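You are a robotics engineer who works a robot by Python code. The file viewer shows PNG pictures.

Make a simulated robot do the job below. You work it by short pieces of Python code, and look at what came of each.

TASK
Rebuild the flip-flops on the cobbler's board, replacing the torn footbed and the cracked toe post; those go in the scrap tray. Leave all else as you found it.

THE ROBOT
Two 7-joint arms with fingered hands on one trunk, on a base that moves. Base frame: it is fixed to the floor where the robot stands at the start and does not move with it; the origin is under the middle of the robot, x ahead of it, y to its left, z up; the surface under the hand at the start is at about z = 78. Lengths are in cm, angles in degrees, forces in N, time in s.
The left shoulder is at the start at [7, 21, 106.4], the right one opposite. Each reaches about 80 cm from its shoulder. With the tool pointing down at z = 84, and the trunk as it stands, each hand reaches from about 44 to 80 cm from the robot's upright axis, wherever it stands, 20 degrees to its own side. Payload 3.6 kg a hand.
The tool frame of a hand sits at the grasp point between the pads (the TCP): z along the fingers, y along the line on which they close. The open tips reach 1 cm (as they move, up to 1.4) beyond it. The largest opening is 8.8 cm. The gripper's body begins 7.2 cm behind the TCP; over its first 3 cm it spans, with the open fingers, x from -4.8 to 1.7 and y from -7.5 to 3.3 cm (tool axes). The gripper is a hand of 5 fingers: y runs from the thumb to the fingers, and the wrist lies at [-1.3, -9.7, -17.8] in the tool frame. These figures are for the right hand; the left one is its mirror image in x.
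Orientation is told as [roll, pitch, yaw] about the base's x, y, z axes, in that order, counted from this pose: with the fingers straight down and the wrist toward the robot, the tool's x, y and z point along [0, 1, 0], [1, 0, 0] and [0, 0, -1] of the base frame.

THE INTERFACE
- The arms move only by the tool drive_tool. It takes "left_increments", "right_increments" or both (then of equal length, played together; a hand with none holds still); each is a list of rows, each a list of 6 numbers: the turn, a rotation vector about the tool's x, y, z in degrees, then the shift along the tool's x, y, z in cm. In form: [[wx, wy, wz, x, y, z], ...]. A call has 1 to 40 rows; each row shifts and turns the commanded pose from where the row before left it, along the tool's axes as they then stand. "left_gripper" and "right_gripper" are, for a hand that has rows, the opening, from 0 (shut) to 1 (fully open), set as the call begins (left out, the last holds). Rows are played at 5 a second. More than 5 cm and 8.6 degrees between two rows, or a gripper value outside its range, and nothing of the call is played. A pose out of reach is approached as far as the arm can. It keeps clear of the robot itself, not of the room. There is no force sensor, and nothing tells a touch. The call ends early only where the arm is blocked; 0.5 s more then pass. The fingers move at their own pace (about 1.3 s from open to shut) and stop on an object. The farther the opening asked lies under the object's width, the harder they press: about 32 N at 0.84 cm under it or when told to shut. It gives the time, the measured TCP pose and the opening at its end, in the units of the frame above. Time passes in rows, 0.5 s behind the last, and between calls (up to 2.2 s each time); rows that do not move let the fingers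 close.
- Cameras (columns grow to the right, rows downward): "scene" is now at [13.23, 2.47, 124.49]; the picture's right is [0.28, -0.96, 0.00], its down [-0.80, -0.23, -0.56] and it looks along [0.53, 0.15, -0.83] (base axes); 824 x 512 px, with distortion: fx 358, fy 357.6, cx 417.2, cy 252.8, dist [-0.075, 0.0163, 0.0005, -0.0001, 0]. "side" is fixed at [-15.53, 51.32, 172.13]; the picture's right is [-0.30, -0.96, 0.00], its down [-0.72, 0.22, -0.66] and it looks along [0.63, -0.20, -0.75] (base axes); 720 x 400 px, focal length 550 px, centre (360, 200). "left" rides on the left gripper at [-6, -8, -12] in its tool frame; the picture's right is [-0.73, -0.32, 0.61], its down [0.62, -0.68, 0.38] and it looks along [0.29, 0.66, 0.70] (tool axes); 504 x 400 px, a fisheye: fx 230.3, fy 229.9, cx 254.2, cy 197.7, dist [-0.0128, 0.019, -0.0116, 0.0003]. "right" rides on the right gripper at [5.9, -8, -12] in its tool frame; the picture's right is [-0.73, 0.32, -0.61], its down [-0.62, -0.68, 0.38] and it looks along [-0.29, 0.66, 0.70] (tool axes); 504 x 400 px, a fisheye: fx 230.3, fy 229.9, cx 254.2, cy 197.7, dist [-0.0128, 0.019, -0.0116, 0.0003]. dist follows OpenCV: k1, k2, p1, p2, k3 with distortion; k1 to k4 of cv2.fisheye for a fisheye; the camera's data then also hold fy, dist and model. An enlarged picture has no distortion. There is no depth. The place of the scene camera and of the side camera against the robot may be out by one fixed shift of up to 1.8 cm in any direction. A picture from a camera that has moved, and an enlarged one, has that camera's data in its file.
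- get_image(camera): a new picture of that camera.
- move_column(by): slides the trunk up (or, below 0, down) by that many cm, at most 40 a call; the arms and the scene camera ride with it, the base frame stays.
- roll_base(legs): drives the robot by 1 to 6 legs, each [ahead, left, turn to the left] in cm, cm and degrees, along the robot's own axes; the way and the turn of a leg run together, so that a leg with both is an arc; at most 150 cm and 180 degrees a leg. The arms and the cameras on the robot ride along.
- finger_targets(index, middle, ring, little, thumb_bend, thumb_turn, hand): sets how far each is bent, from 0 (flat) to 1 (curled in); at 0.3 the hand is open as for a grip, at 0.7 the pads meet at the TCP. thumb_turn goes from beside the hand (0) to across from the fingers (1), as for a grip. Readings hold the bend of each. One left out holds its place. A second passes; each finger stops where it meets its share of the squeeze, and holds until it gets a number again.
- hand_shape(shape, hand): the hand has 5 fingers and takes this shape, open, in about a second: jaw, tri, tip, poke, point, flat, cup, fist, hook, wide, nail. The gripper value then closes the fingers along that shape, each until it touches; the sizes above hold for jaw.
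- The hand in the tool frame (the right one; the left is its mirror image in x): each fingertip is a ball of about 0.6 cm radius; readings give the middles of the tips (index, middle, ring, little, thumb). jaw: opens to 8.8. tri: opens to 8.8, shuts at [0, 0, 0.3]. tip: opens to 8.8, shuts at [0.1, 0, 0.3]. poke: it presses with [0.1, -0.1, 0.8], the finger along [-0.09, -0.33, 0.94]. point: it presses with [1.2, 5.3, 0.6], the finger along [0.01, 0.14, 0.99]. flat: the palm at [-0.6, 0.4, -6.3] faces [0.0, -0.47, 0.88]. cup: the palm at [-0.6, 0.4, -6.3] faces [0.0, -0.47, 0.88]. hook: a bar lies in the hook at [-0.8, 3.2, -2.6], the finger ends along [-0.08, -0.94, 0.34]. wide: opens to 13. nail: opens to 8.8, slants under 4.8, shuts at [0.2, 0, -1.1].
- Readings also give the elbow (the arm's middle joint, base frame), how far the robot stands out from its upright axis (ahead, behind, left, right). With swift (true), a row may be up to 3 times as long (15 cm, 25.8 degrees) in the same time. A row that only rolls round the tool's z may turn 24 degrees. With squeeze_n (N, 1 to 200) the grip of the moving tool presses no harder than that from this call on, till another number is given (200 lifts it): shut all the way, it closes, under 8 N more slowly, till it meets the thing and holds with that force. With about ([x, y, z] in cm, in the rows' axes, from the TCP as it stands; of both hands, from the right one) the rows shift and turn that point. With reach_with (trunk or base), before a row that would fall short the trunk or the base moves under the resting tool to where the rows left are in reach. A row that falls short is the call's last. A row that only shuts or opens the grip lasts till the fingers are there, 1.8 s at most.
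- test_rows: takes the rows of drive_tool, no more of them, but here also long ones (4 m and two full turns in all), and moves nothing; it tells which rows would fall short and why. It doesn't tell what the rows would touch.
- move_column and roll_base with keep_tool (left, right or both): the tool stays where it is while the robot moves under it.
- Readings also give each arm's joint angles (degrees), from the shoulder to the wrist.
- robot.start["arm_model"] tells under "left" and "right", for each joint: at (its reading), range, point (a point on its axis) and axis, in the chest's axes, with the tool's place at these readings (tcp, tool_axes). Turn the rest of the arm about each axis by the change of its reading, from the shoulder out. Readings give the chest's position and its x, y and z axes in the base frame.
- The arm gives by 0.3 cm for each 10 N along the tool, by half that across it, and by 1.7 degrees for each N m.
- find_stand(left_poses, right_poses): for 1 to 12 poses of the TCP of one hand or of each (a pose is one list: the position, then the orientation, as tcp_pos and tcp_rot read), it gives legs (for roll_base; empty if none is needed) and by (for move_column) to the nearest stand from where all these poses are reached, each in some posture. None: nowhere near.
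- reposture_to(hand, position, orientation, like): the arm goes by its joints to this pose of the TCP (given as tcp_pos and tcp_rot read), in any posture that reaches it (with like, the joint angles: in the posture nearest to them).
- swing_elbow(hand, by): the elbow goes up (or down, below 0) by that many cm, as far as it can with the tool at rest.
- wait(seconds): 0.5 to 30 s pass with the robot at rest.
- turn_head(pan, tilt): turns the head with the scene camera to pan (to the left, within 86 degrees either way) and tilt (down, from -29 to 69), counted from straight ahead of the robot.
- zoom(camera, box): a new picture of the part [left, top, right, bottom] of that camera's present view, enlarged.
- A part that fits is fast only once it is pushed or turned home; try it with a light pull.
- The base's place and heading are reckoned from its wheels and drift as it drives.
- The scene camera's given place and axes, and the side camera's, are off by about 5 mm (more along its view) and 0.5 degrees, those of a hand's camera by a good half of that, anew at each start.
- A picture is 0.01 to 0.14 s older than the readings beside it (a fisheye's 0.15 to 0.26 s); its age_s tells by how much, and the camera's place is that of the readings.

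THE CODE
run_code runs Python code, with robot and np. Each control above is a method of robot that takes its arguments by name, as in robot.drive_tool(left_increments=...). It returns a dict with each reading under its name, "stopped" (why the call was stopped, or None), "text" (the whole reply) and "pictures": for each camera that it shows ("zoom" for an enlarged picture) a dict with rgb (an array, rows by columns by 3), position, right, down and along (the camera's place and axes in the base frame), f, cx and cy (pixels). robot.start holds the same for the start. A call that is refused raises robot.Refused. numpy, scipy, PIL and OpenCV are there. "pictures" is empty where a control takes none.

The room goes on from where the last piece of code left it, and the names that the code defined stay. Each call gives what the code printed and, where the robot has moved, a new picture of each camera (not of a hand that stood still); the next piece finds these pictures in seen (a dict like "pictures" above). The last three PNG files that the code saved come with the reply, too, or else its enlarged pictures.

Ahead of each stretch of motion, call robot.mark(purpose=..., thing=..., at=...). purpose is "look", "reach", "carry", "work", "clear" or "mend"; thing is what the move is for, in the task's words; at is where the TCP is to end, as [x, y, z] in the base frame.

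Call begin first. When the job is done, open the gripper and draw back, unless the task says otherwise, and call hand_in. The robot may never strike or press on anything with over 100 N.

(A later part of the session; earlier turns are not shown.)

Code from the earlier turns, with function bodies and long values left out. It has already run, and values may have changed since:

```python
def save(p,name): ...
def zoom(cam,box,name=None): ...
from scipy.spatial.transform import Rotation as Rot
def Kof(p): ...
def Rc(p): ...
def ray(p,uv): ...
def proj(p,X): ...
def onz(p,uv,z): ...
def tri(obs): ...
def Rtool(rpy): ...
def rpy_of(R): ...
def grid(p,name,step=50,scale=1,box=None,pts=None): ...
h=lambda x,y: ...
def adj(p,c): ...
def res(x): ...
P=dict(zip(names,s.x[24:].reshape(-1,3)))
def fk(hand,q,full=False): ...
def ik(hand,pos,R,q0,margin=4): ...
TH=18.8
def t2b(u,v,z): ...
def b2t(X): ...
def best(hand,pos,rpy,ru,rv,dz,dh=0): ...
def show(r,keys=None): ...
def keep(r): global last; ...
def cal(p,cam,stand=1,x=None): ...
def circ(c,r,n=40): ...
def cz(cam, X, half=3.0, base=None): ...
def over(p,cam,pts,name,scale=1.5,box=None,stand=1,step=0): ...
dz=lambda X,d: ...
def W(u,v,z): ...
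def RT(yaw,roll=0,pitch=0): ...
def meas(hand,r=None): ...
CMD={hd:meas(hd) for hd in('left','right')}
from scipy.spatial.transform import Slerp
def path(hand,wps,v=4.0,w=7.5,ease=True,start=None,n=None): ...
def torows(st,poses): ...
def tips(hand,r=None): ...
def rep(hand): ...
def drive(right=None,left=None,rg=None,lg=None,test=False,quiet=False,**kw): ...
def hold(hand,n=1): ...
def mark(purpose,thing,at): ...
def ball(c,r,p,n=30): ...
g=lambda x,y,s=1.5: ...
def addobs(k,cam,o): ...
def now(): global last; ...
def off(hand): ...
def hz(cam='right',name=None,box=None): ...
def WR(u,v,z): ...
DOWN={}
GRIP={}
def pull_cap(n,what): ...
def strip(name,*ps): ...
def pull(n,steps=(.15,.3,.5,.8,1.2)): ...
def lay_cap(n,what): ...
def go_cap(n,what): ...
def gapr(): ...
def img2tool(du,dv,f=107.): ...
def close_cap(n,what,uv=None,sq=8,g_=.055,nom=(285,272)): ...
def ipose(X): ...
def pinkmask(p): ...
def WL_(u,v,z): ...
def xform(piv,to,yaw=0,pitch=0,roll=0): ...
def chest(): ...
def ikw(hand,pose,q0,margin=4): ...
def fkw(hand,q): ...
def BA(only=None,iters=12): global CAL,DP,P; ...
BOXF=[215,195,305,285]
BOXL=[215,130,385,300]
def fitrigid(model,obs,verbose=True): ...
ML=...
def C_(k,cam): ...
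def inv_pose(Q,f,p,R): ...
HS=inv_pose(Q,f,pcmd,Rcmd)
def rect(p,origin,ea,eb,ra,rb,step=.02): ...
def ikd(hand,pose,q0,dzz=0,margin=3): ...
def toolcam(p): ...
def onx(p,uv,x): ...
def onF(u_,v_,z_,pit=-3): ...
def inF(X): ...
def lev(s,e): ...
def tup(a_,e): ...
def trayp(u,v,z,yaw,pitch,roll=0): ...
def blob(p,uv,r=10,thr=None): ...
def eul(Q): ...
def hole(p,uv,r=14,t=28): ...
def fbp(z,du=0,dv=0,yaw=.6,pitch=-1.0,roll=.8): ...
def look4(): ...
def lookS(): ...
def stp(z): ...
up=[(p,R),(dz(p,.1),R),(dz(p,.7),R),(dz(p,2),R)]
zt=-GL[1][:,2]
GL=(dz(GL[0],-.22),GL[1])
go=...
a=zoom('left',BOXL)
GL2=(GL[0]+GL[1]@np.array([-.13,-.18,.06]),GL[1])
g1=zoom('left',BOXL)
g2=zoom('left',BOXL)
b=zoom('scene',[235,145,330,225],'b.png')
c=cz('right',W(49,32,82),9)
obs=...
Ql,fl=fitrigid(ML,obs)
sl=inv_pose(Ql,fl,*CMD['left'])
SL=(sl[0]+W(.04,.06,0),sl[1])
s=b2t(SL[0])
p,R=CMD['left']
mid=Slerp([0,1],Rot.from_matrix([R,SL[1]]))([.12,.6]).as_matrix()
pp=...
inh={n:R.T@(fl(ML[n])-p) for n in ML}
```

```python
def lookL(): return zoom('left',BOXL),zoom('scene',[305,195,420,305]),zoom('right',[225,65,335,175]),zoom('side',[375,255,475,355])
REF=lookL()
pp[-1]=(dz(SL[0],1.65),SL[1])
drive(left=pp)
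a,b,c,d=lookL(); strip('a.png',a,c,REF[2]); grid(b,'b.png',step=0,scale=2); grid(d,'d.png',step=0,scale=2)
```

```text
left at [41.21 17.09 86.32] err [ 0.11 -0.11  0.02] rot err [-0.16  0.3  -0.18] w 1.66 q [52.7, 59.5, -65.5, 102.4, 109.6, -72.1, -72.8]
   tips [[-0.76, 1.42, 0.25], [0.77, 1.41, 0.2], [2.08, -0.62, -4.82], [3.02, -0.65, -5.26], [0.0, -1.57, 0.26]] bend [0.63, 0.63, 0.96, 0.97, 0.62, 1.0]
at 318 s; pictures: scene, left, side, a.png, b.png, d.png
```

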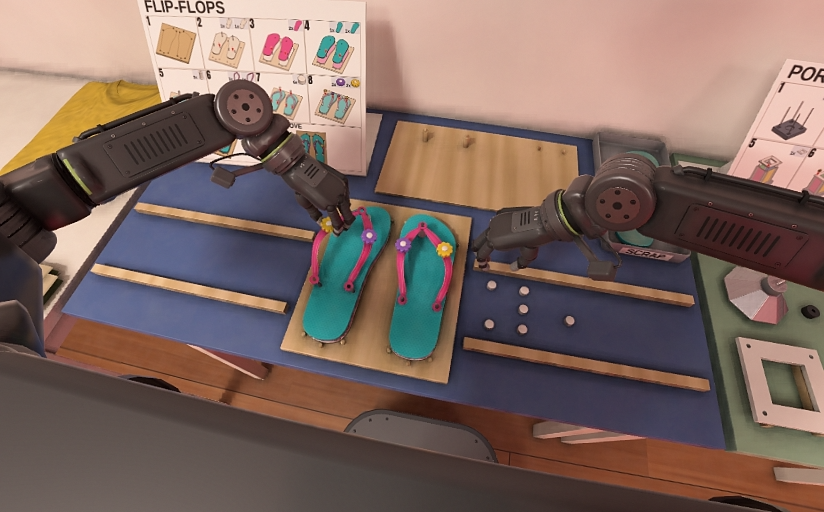

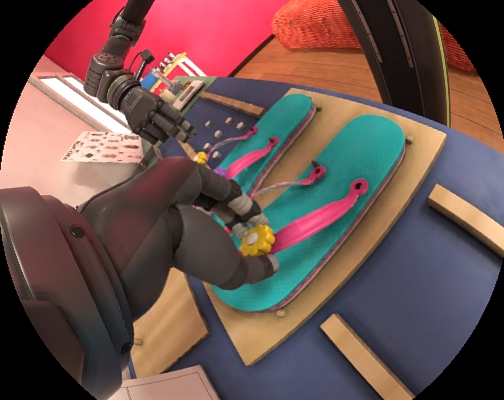

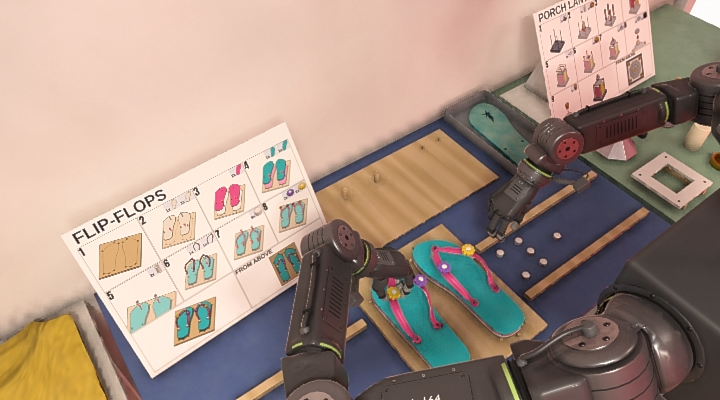

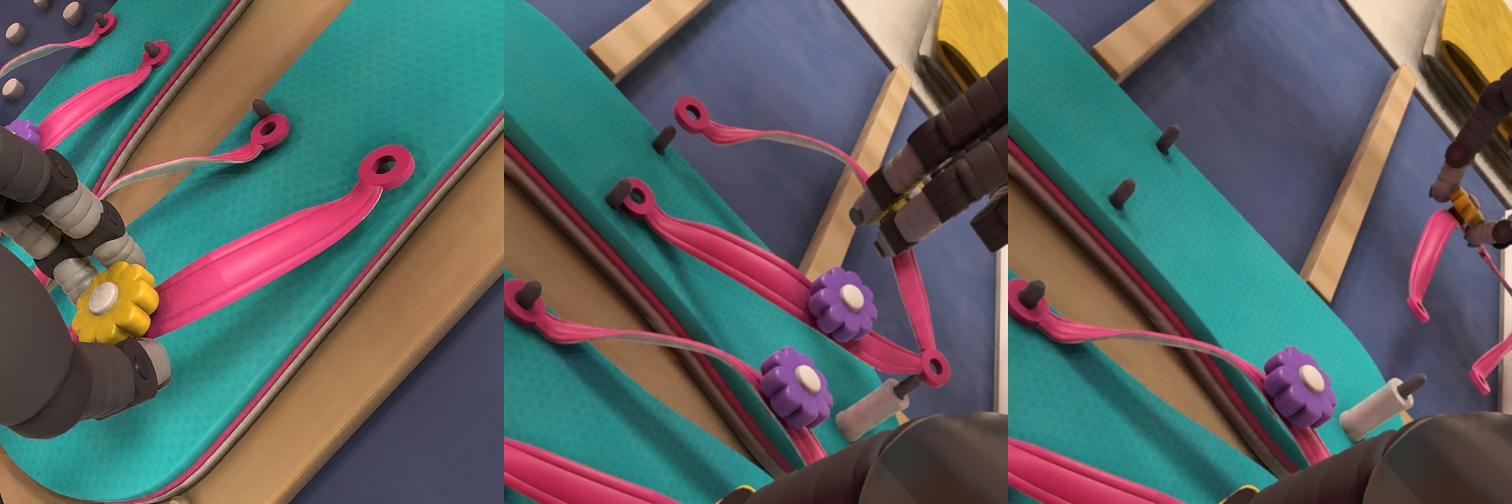

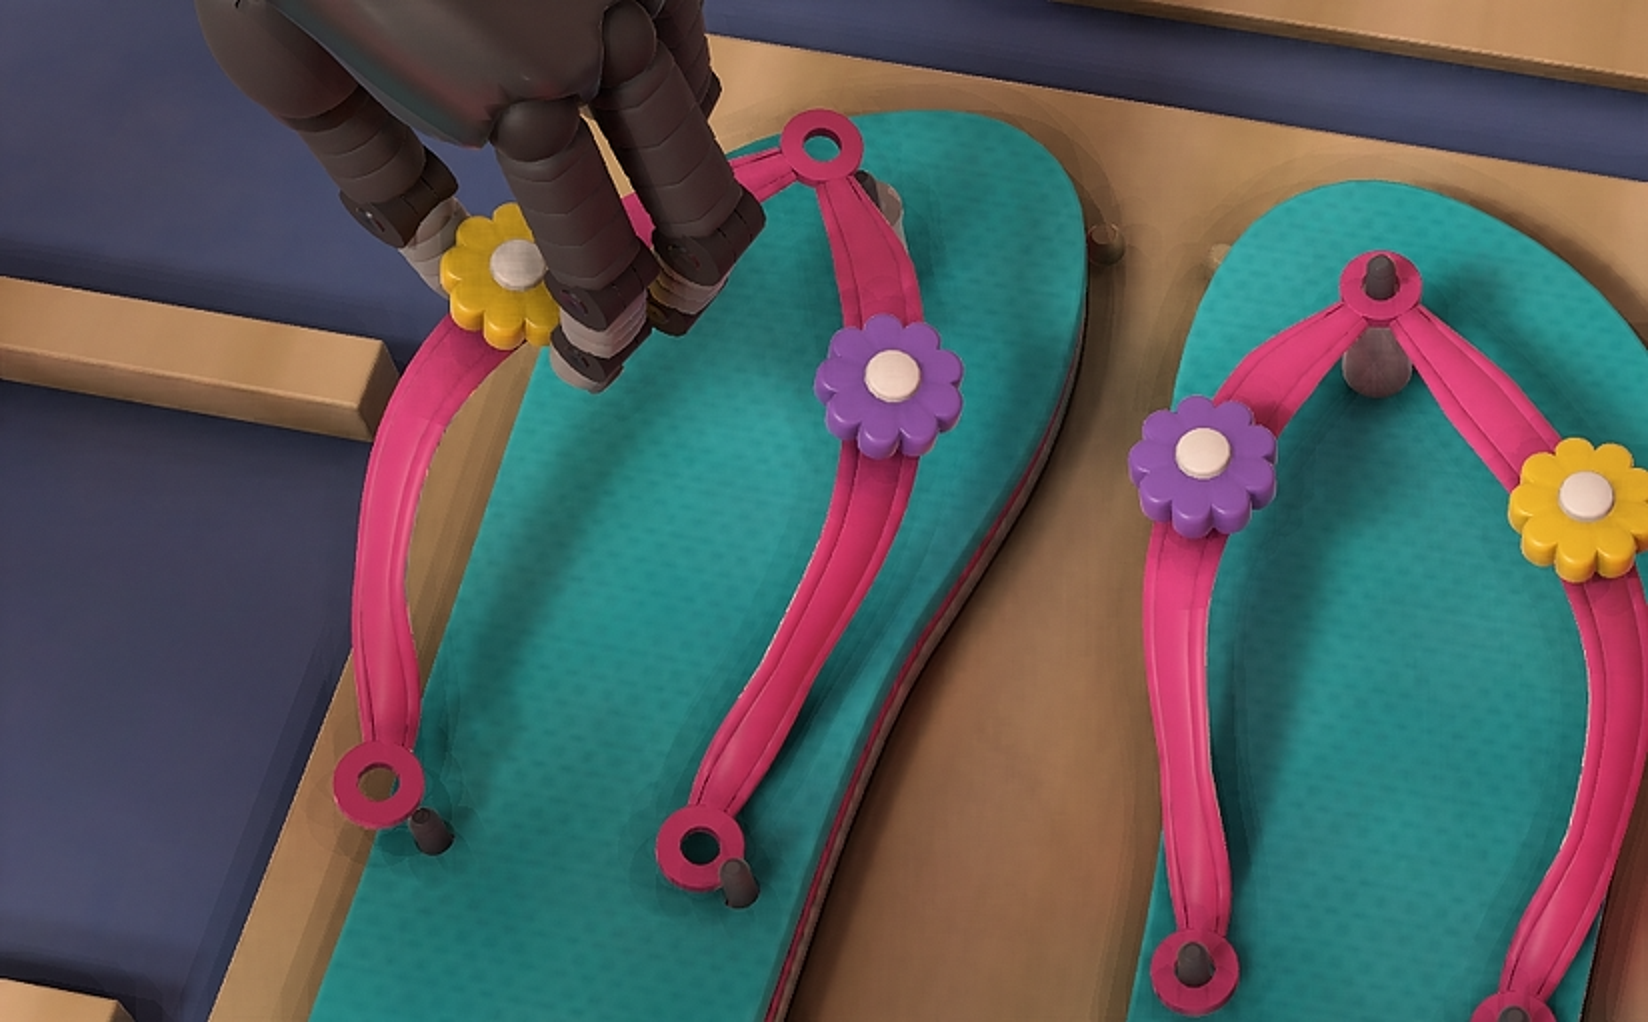

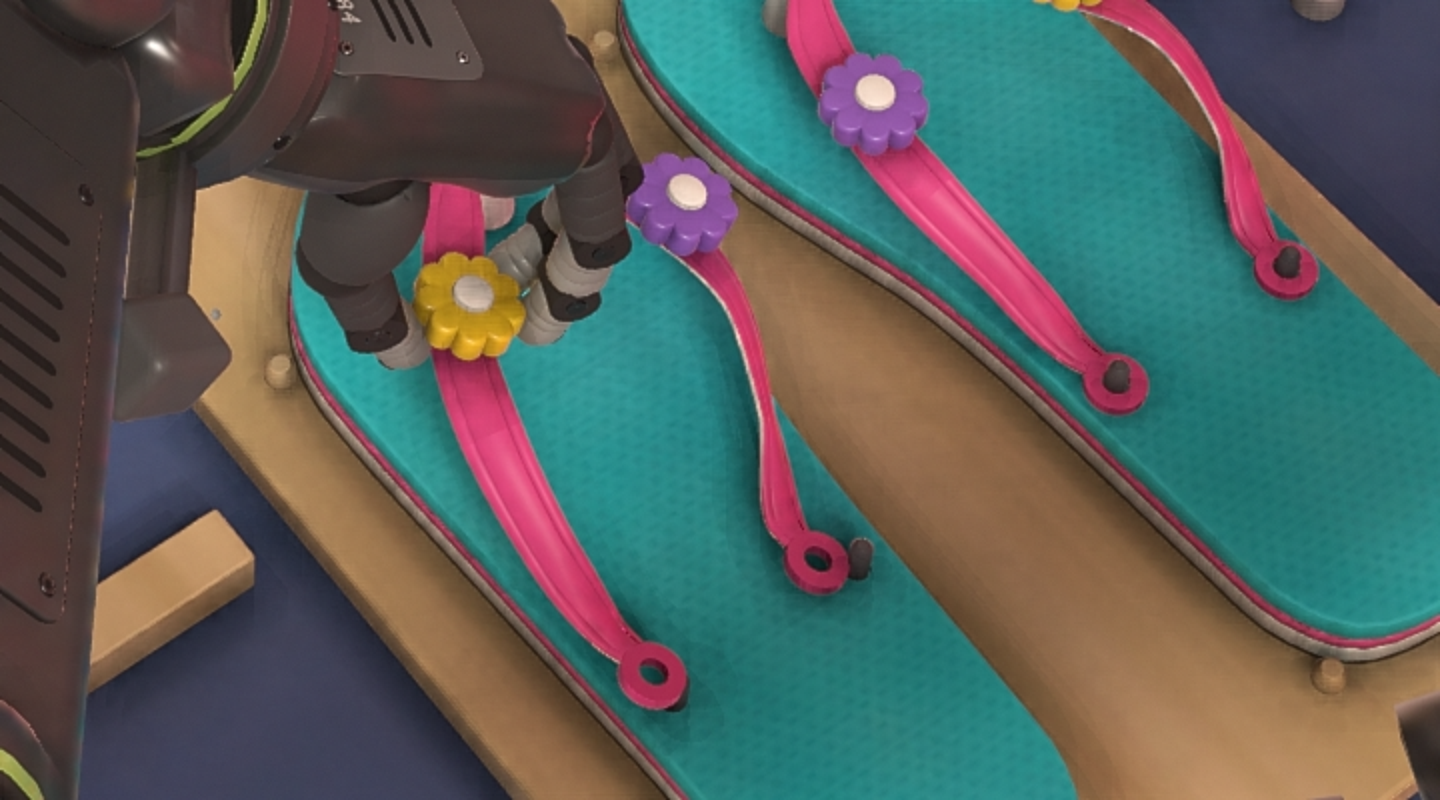

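```python
obs=[(cal(b,'scene'),dict(eo=h(378,783),ei=h(700,846),et=h(822,145),fp=h(893,374),fy=h(517,263))),(cal(d,'side'),dict(eo=h(653,672),ei=h(818,559),fp=h(687,190),fy=h(475,292))),
(cal(c,'right'),dict(eo=(187,113),ei=(136,196),et=(430,367),fp=(348,298))),(cal(a,'left'),dict(eo=(387,165),ei=(270,128),fy=(102,297)))]
Ql,fl=fitrigid(ML,obs[:3]); print(eul(Ql))
for n in ML: X,e=tri([(p,o[n]) for p,o in obs[:3] if n in o]); print(n,b2t(X),e)
sl=inv_pose(Ql,fl,*CMD['left']); print(b2t(sl[0]),rpy_of(sl[1])-[0,0,TH])
print([b2t(x) for x in tips('left')[[0,1,4]]])
f1=zoom('left',BOXF); f2=cz('right',fl(ML['fy']),3.2); f3=cz('side',fl(ML['fy']),2.6); strip('a.png',f1,f2); save(f3,'b.png')
```

```text
rms 0.061 rot(u,v,z) [14.13 -3.74  3.23]
   eo [32.96 18.12 82.63] moved [0.19 0.65 1.56]
   ei [33.37 12.8  81.3 ] moved [0.54 0.83 0.23]
   et [45.74 13.53 84.92] moved [0.29 0.77 1.24]
   fp [40.87 10.85 85.57] moved [0.35 0.21 0.32]
   fy [40.88 17.23 87.17] moved [-0.07  0.03  1.94]
[ 2.74 -4.1  14.04]
eo [32.96 18.13 82.59] [0.01 0.01 0.02]
ei [33.41 12.81 81.4 ] [0.05 0.06 0.1 ]
et [45.73 13.53 84.92] [0.01 0.01]
fp [40.86 10.84 85.53] [0.02 0.01 0.01]
fy [40.83 17.21 87.17] [0.01 0.01]
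[41.09 16.95 84.38] [  -1.18  -17.88 -107.95]
[array([40.1 , 15.9 , 86.18]), array([41.58, 15.52, 86.18]), array([41.6 , 18.59, 85.96])]
at 318 s; pictures: a.png, b.png
```

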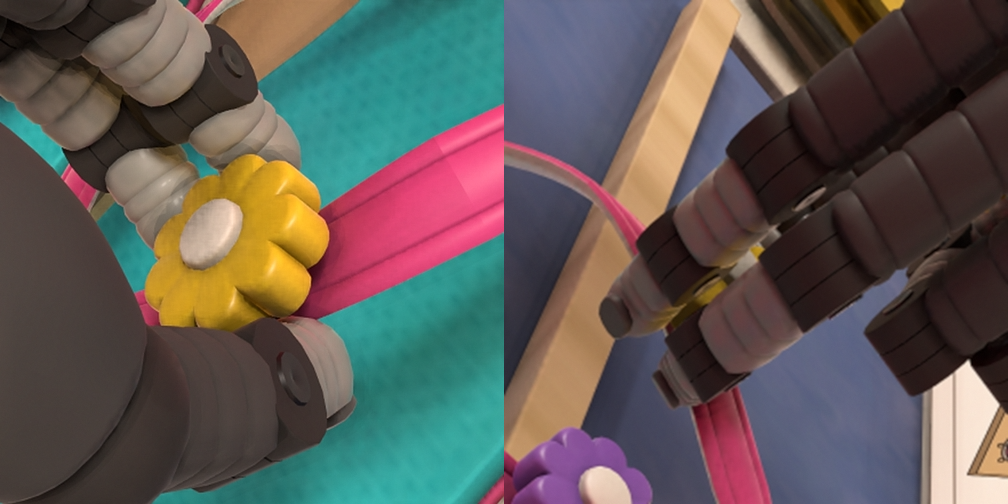

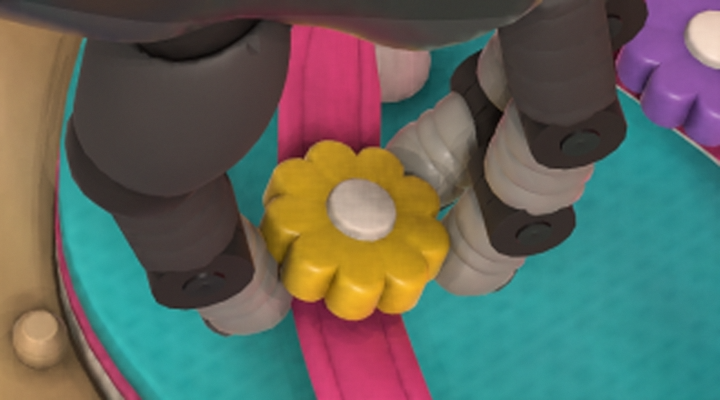

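```python
SL=(sl[0]+W(.04,.06,0),sl[1])
pp=path('left',[(SL[0]+W(.25,.6,2.0),SL[1])],v=1,w=2.6)+[(SL[0]+W(.1,.25,2.0),SL[1]),(SL[0]+W(0,0,1.9),SL[1])]
p,R=CMD['left']; inh={n:R.T@(fl(ML[n])-p) for n in ML}
for q,Rq in pp: print([b2t(q+Rq@inh[n]).round(2).tolist() for n in('eo','ei','et')])
t=drive(left=pp[:-2],test=True)
if 'every row' in t['text']:
    mark('mend','left strap',pp[-3][0]); drive(left=pp[:-2])
    a0=a; a,b,c,d=lookL(); strip('a.png',a0,a,c); grid(b,'b.png',step=0,scale=2); grid(d,'d.png',step=0,scale=2)
```

```text
[[32.97, 18.12, 82.66], [33.35, 12.76, 81.45], [45.74, 13.51, 84.98]]
[[32.98, 18.12, 82.73], [33.3, 12.71, 81.74], [45.74, 13.48, 85.1]]
[[33.0, 18.12, 82.8], [33.26, 12.67, 82.03], [45.74, 13.46, 85.22]]
[[33.02, 18.12, 82.88], [33.22, 12.64, 82.33], [45.74, 13.44, 85.35]]
[[33.04, 18.12, 82.95], [33.18, 12.63, 82.63], [45.74, 13.43, 85.48]]
[[33.05, 18.13, 83.03], [33.14, 12.62, 82.93], [45.74, 13.42, 85.62]]
[[33.06, 18.13, 83.07], [33.13, 12.63, 83.07], [45.74, 13.42, 85.68]]
[[32.91, 17.78, 83.07], [32.98, 12.28, 83.07], [45.59, 13.07, 85.68]]
[[32.81, 17.53, 82.97], [32.88, 12.03, 82.97], [45.49, 12.82, 85.58]]
every row is in reach
left fingertips at the last pose, as now bent (base frame): [[32.8, 28.6, 86.5], [34.2, 28.7, 86.4], [35.7, 32.1, 90.7], [36.6, 32.2, 91.1], [33.5, 31.5, 85.6]]
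left at [41.36 17.56 86.25] err [-0.03 -0.05 -0.13] rot err [ 0.07  0.3  -0.05] w 1.77 q [51.2, 58.8, -66.0, 92.0, 126.4, -75.6, -89.8]
   tips [[-0.74, 1.32, 0.39], [0.69, 1.44, 0.31], [2.08, -0.62, -4.82], [3.11, -0.74, -5.4], [0.09, -1.46, 0.24]] bend [0.62, 0.64, 0.96, 0.98, 0.61, 1.0]
at 320 s; pictures: scene, left, side, a.png, b.png, d.png
```

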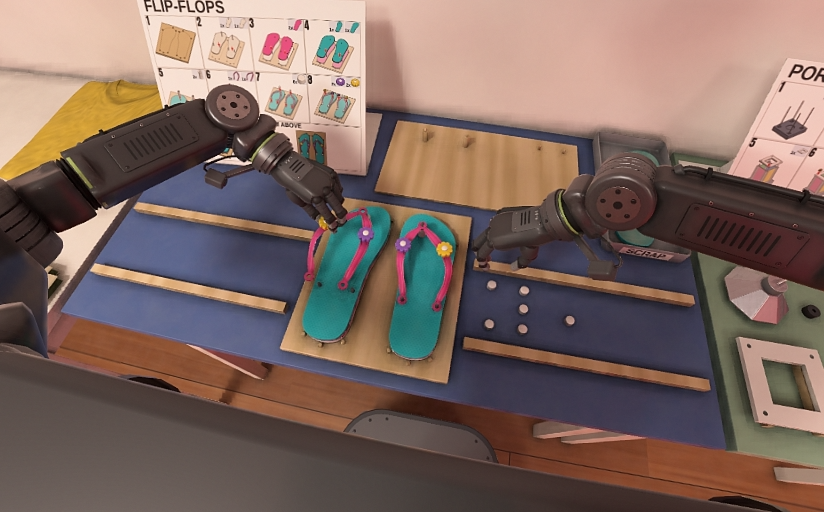

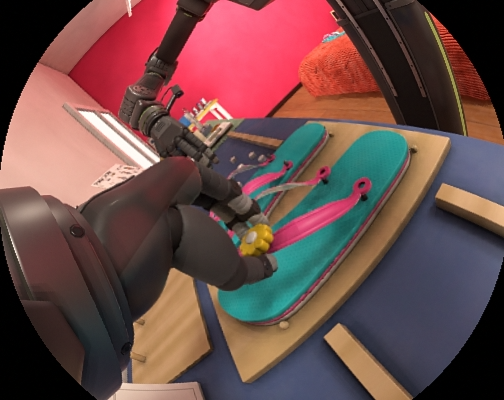

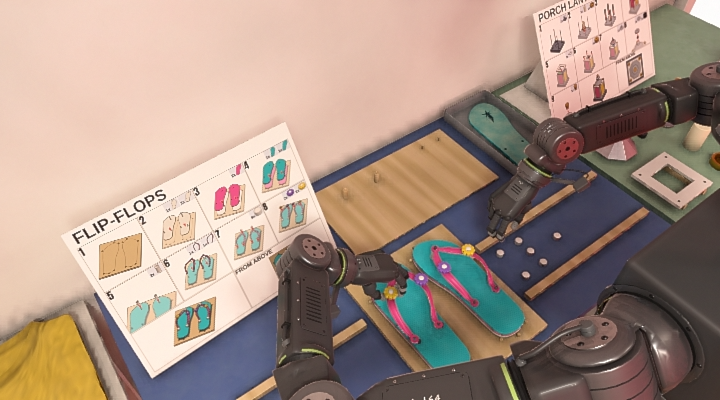

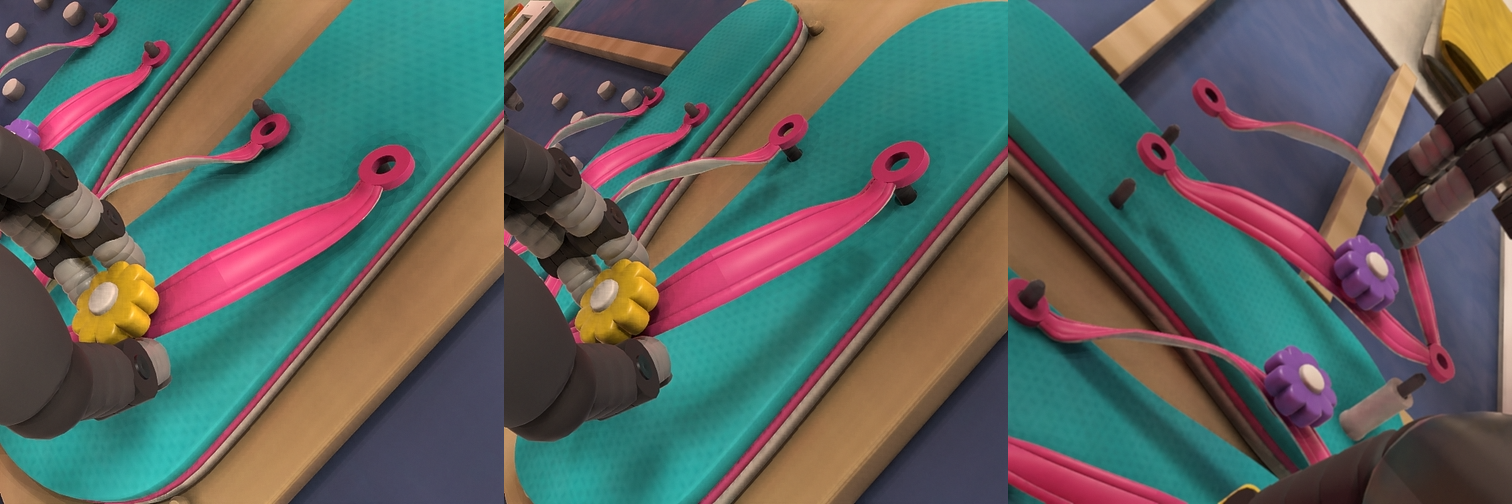

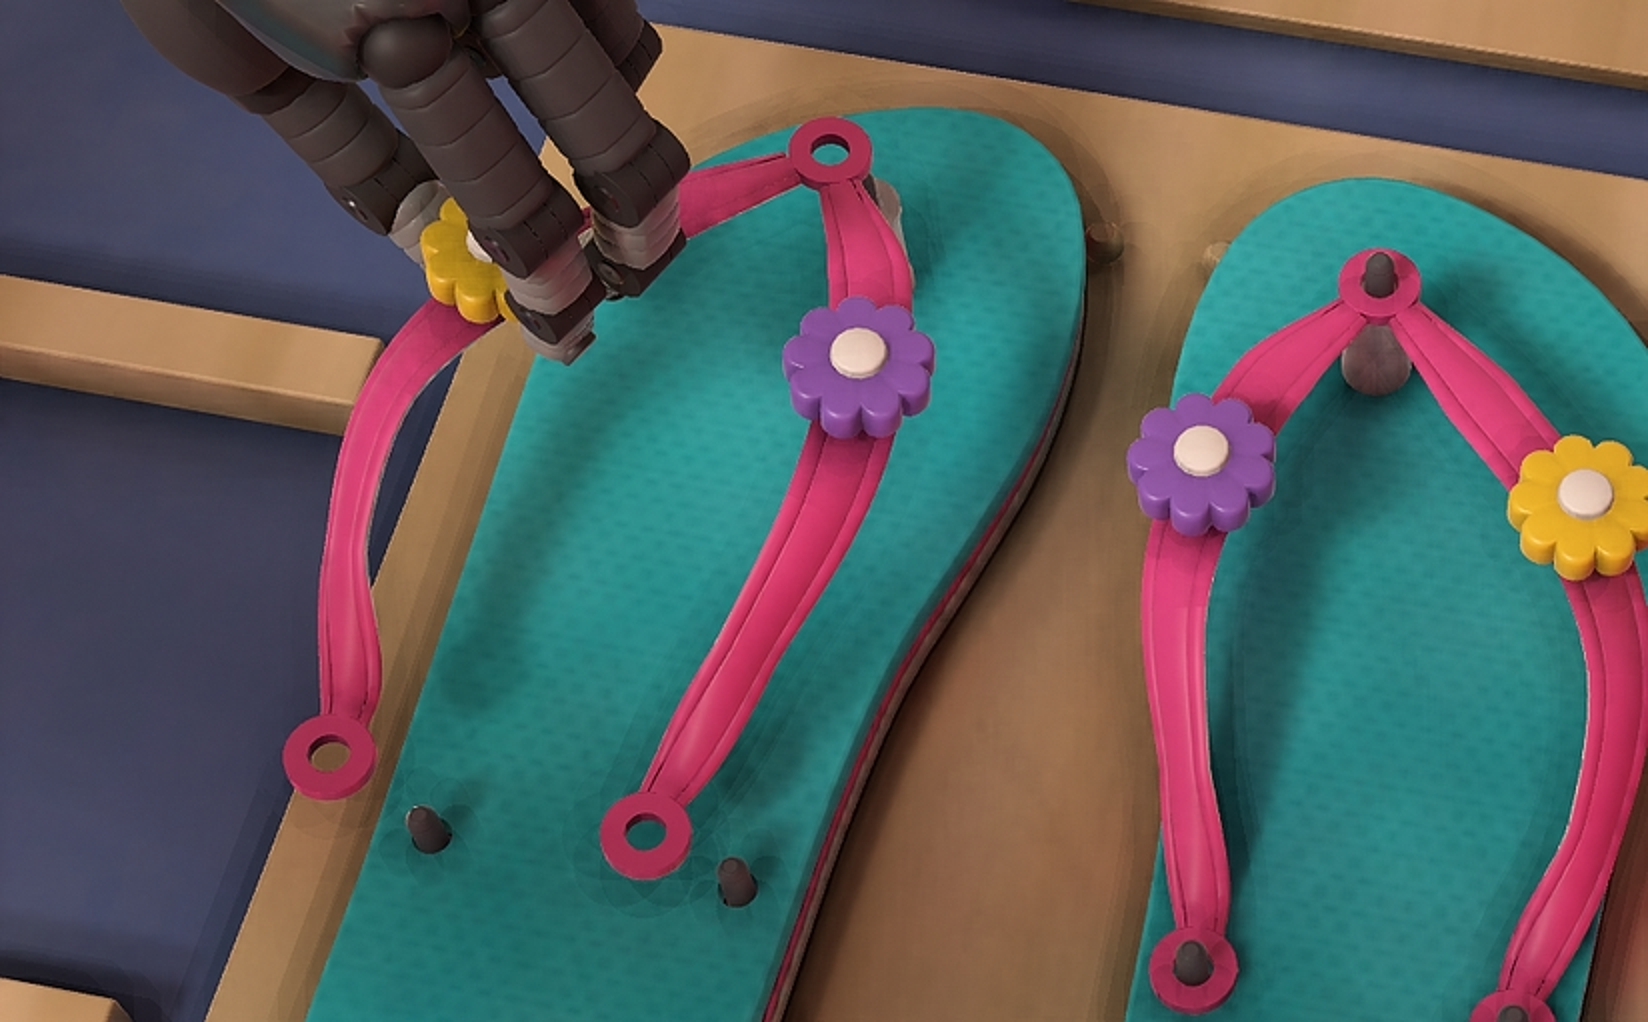

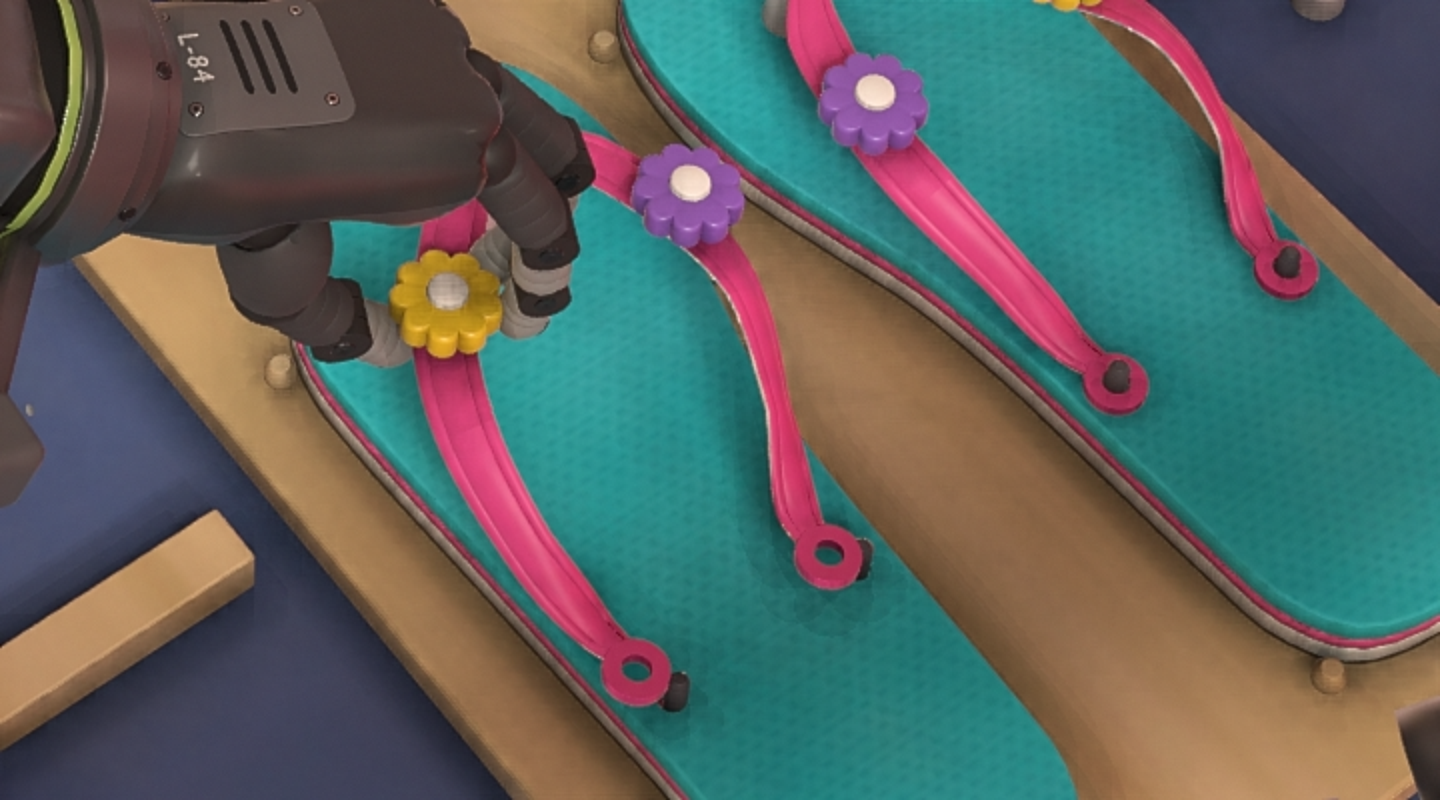

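```python
obs=[(cal(b,'scene'),dict(eo=h(329,754),ei=h(646,831),et=h(831,150),fp=h(859,351))),(cal(d,'side'),dict(eo=h(637,668),ei=h(829,552),fp=h(691,182),fy=h(448,290))),
(cal(c,'right'),dict(eo=(204,96),ei=(151,151),et=(434,362),fp=(371,265)))]
Ql,fl=fitrigid(ML,obs[:3]); print(eul(Ql))
for n in ML:
    oo=[(p,o[n]) for p,o in obs[:3] if n in o]
    if len(oo)>1: X,e=tri(oo); print(n,b2t(X),e)
sl=inv_pose(Ql,fl,*CMD['left']); print(b2t(sl[0]),rpy_of(sl[1])-[0,0,TH])
# pins in the same cameras
for n,q in dict(o=[h(422,816),h(679,683),(165,133)],i=[h(733,869),h(861,549),(119,185)]).items():
    X,e=tri(list(zip([cal(b,'scene'),cal(d,'side'),cal(c,'right')],q))); print('pin',n,b2t(X),e)
grid(REF[1],'b.png',step=0,scale=2,pts=proj(cal(REF[1],'scene'),np.array([P['pLo'],P['pLi'],P['pLt']])))
grid(c,'c.png',step=0,scale=2,pts=proj(cal(c,'right'),np.array([P['pLo'],P['pLi'],P['pLt']]+[fl(x) for x in ML.values()])))
print([ (n,a_['range']) for n,a_ in enumerate(robot.start['arm_model']['left']['joints'])] if 'joints' in robot.start['arm_model']['left'] else robot.start['arm_model']['left'].keys())
```

```text
rms 0.069 rot(u,v,z) [ 5.3   1.19 -2.48]
   eo [33.   18.69 83.34] moved [0.23 1.22 2.27]
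   ei [32.82 13.21 82.83] moved [-0.01  1.25  1.76]
   et [45.5  13.23 85.21] moved [0.06 0.47 1.53]
   fp [40.51 11.18 86.69] moved [-0.    0.54  1.44]
   fy [41.23 17.69 87.26] moved [0.29 0.49 2.04]
[-2.42  1.3   5.27]
eo [33.   18.7  83.33] [0.08 0.06 0.06]
ei [32.85 13.21 82.87] [0.08 0.07 0.06]
et [45.47 13.2  85.25] [0.06 0.06]
fp [40.51 11.17 86.67] [0.03 0.04 0.07]
[41.12 17.04 84.36] [   1.71  -22.59 -106.47]
pin o [32.8  17.48 81.69] [0.06 0.06 0.02]
pin i [32.86 11.99 81.72] [0.04 0.01 0.04]
dict_keys(['at', 'range', 'point', 'axis', 'slides', 'tcp', 'tool_axes'])
at 320 s; pictures: b.png, c.png
```

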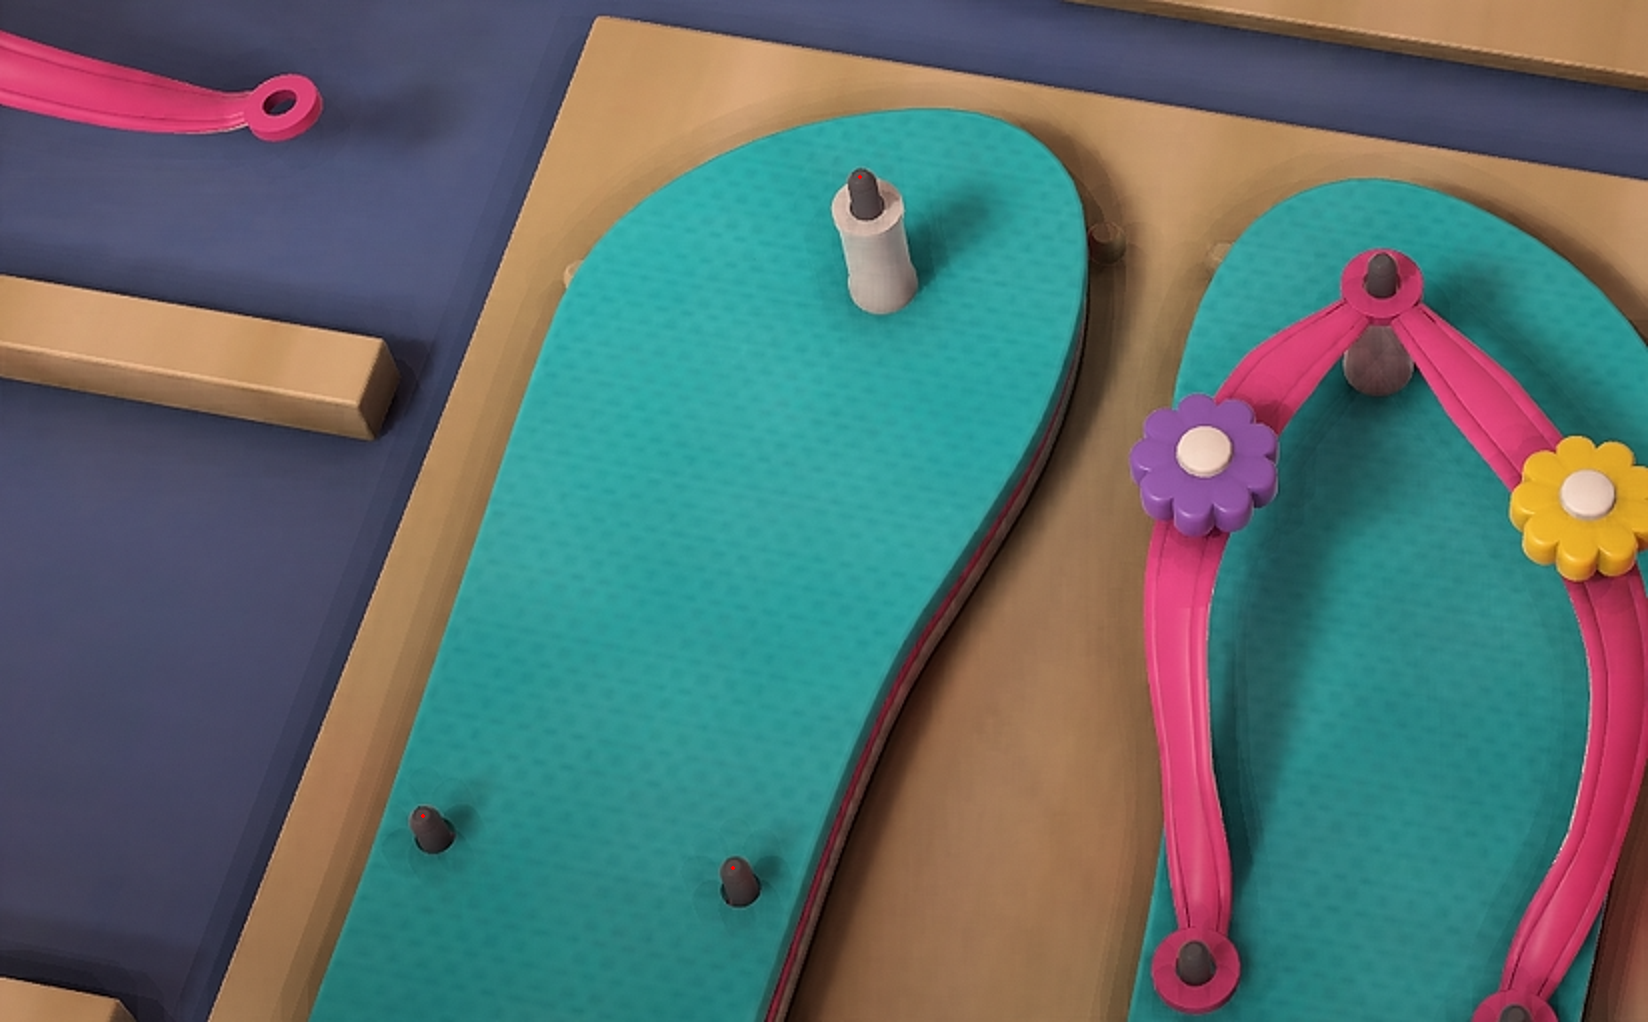

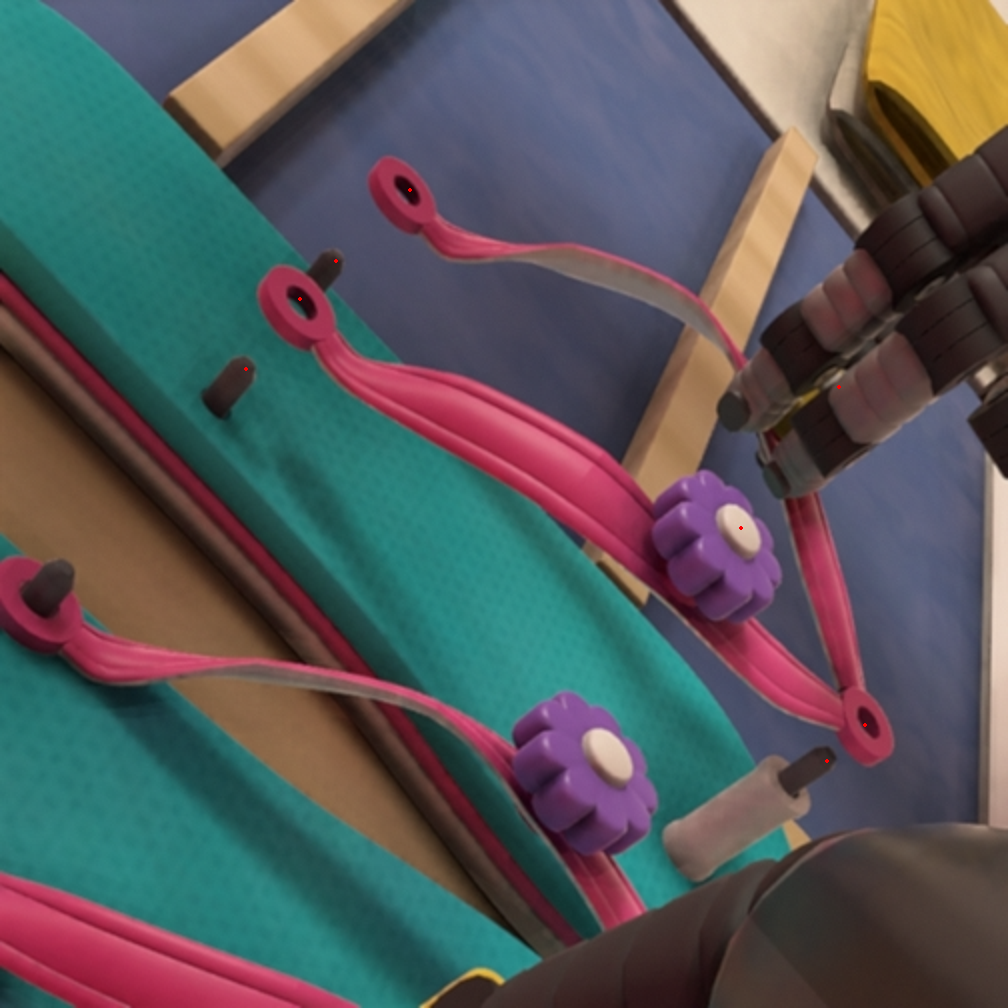

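```python
print(robot.start['arm_model']['left']['range'])
SL=(sl[0]+W(.03,.03,0),sl[1])
pp=path('left',[(dz(SL[0],1.55),SL[1])],v=1,w=2.6,n=3)
p,R=CMD['left']; inh={n:R.T@(fl(ML[n])-p) for n in ML}
for q,Rq in pp: print([b2t(q+Rq@inh[n]).round(2).tolist() for n in('eo','ei','et')])
t=drive(left=pp+[SL],test=True)
if 'every row' in t['text']:
    mark('carry','left strap',SL[0]); drive(left=pp)
    a0=a; a,b,c,d=lookL(); strip('a.png',a0,a,c); grid(b,'b.png',step=0,scale=2); grid(d,'d.png',step=0,scale=2)
```

```text
[[-66.0, 170.0], [-23.0, 147.0], [-147.0, 147.0], [2.0, 144.0], [-164.0, 164.0], [-81.0, 81.0], [-172.0, 172.0]]
[[32.94, 18.37, 83.13], [32.83, 12.88, 82.77], [45.5, 13.11, 85.22]]
[[32.84, 17.77, 82.78], [32.85, 12.27, 82.66], [45.48, 12.89, 85.23]]
[[32.8, 17.5, 82.62], [32.87, 12.0, 82.62], [45.48, 12.79, 85.23]]
every row is in reach
left fingertips at the last pose, as now bent (base frame): [[32.7, 28.0, 84.6], [34.2, 28.2, 84.6], [35.3, 31.9, 88.7], [36.3, 32.3, 89.1], [33.4, 30.8, 83.6]]
left at [41.17 16.97 85.87] err [ 0.02 -0.11 -0.04] rot err [-0.11  0.04 -0.03] w 1.53 q [47.0, 60.0, -63.9, 92.3, 130.6, -72.0, -94.7]
   tips [[-0.74, 1.32, 0.39], [0.68, 1.32, 0.35], [2.15, -0.51, -4.9], [3.11, -0.59, -5.42], [-0.03, -1.51, 0.28]] bend [0.62, 0.63, 0.97, 0.98, 0.62, 1.0]
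at 322 s; pictures: scene, left, side, a.png, b.png, d.png
```

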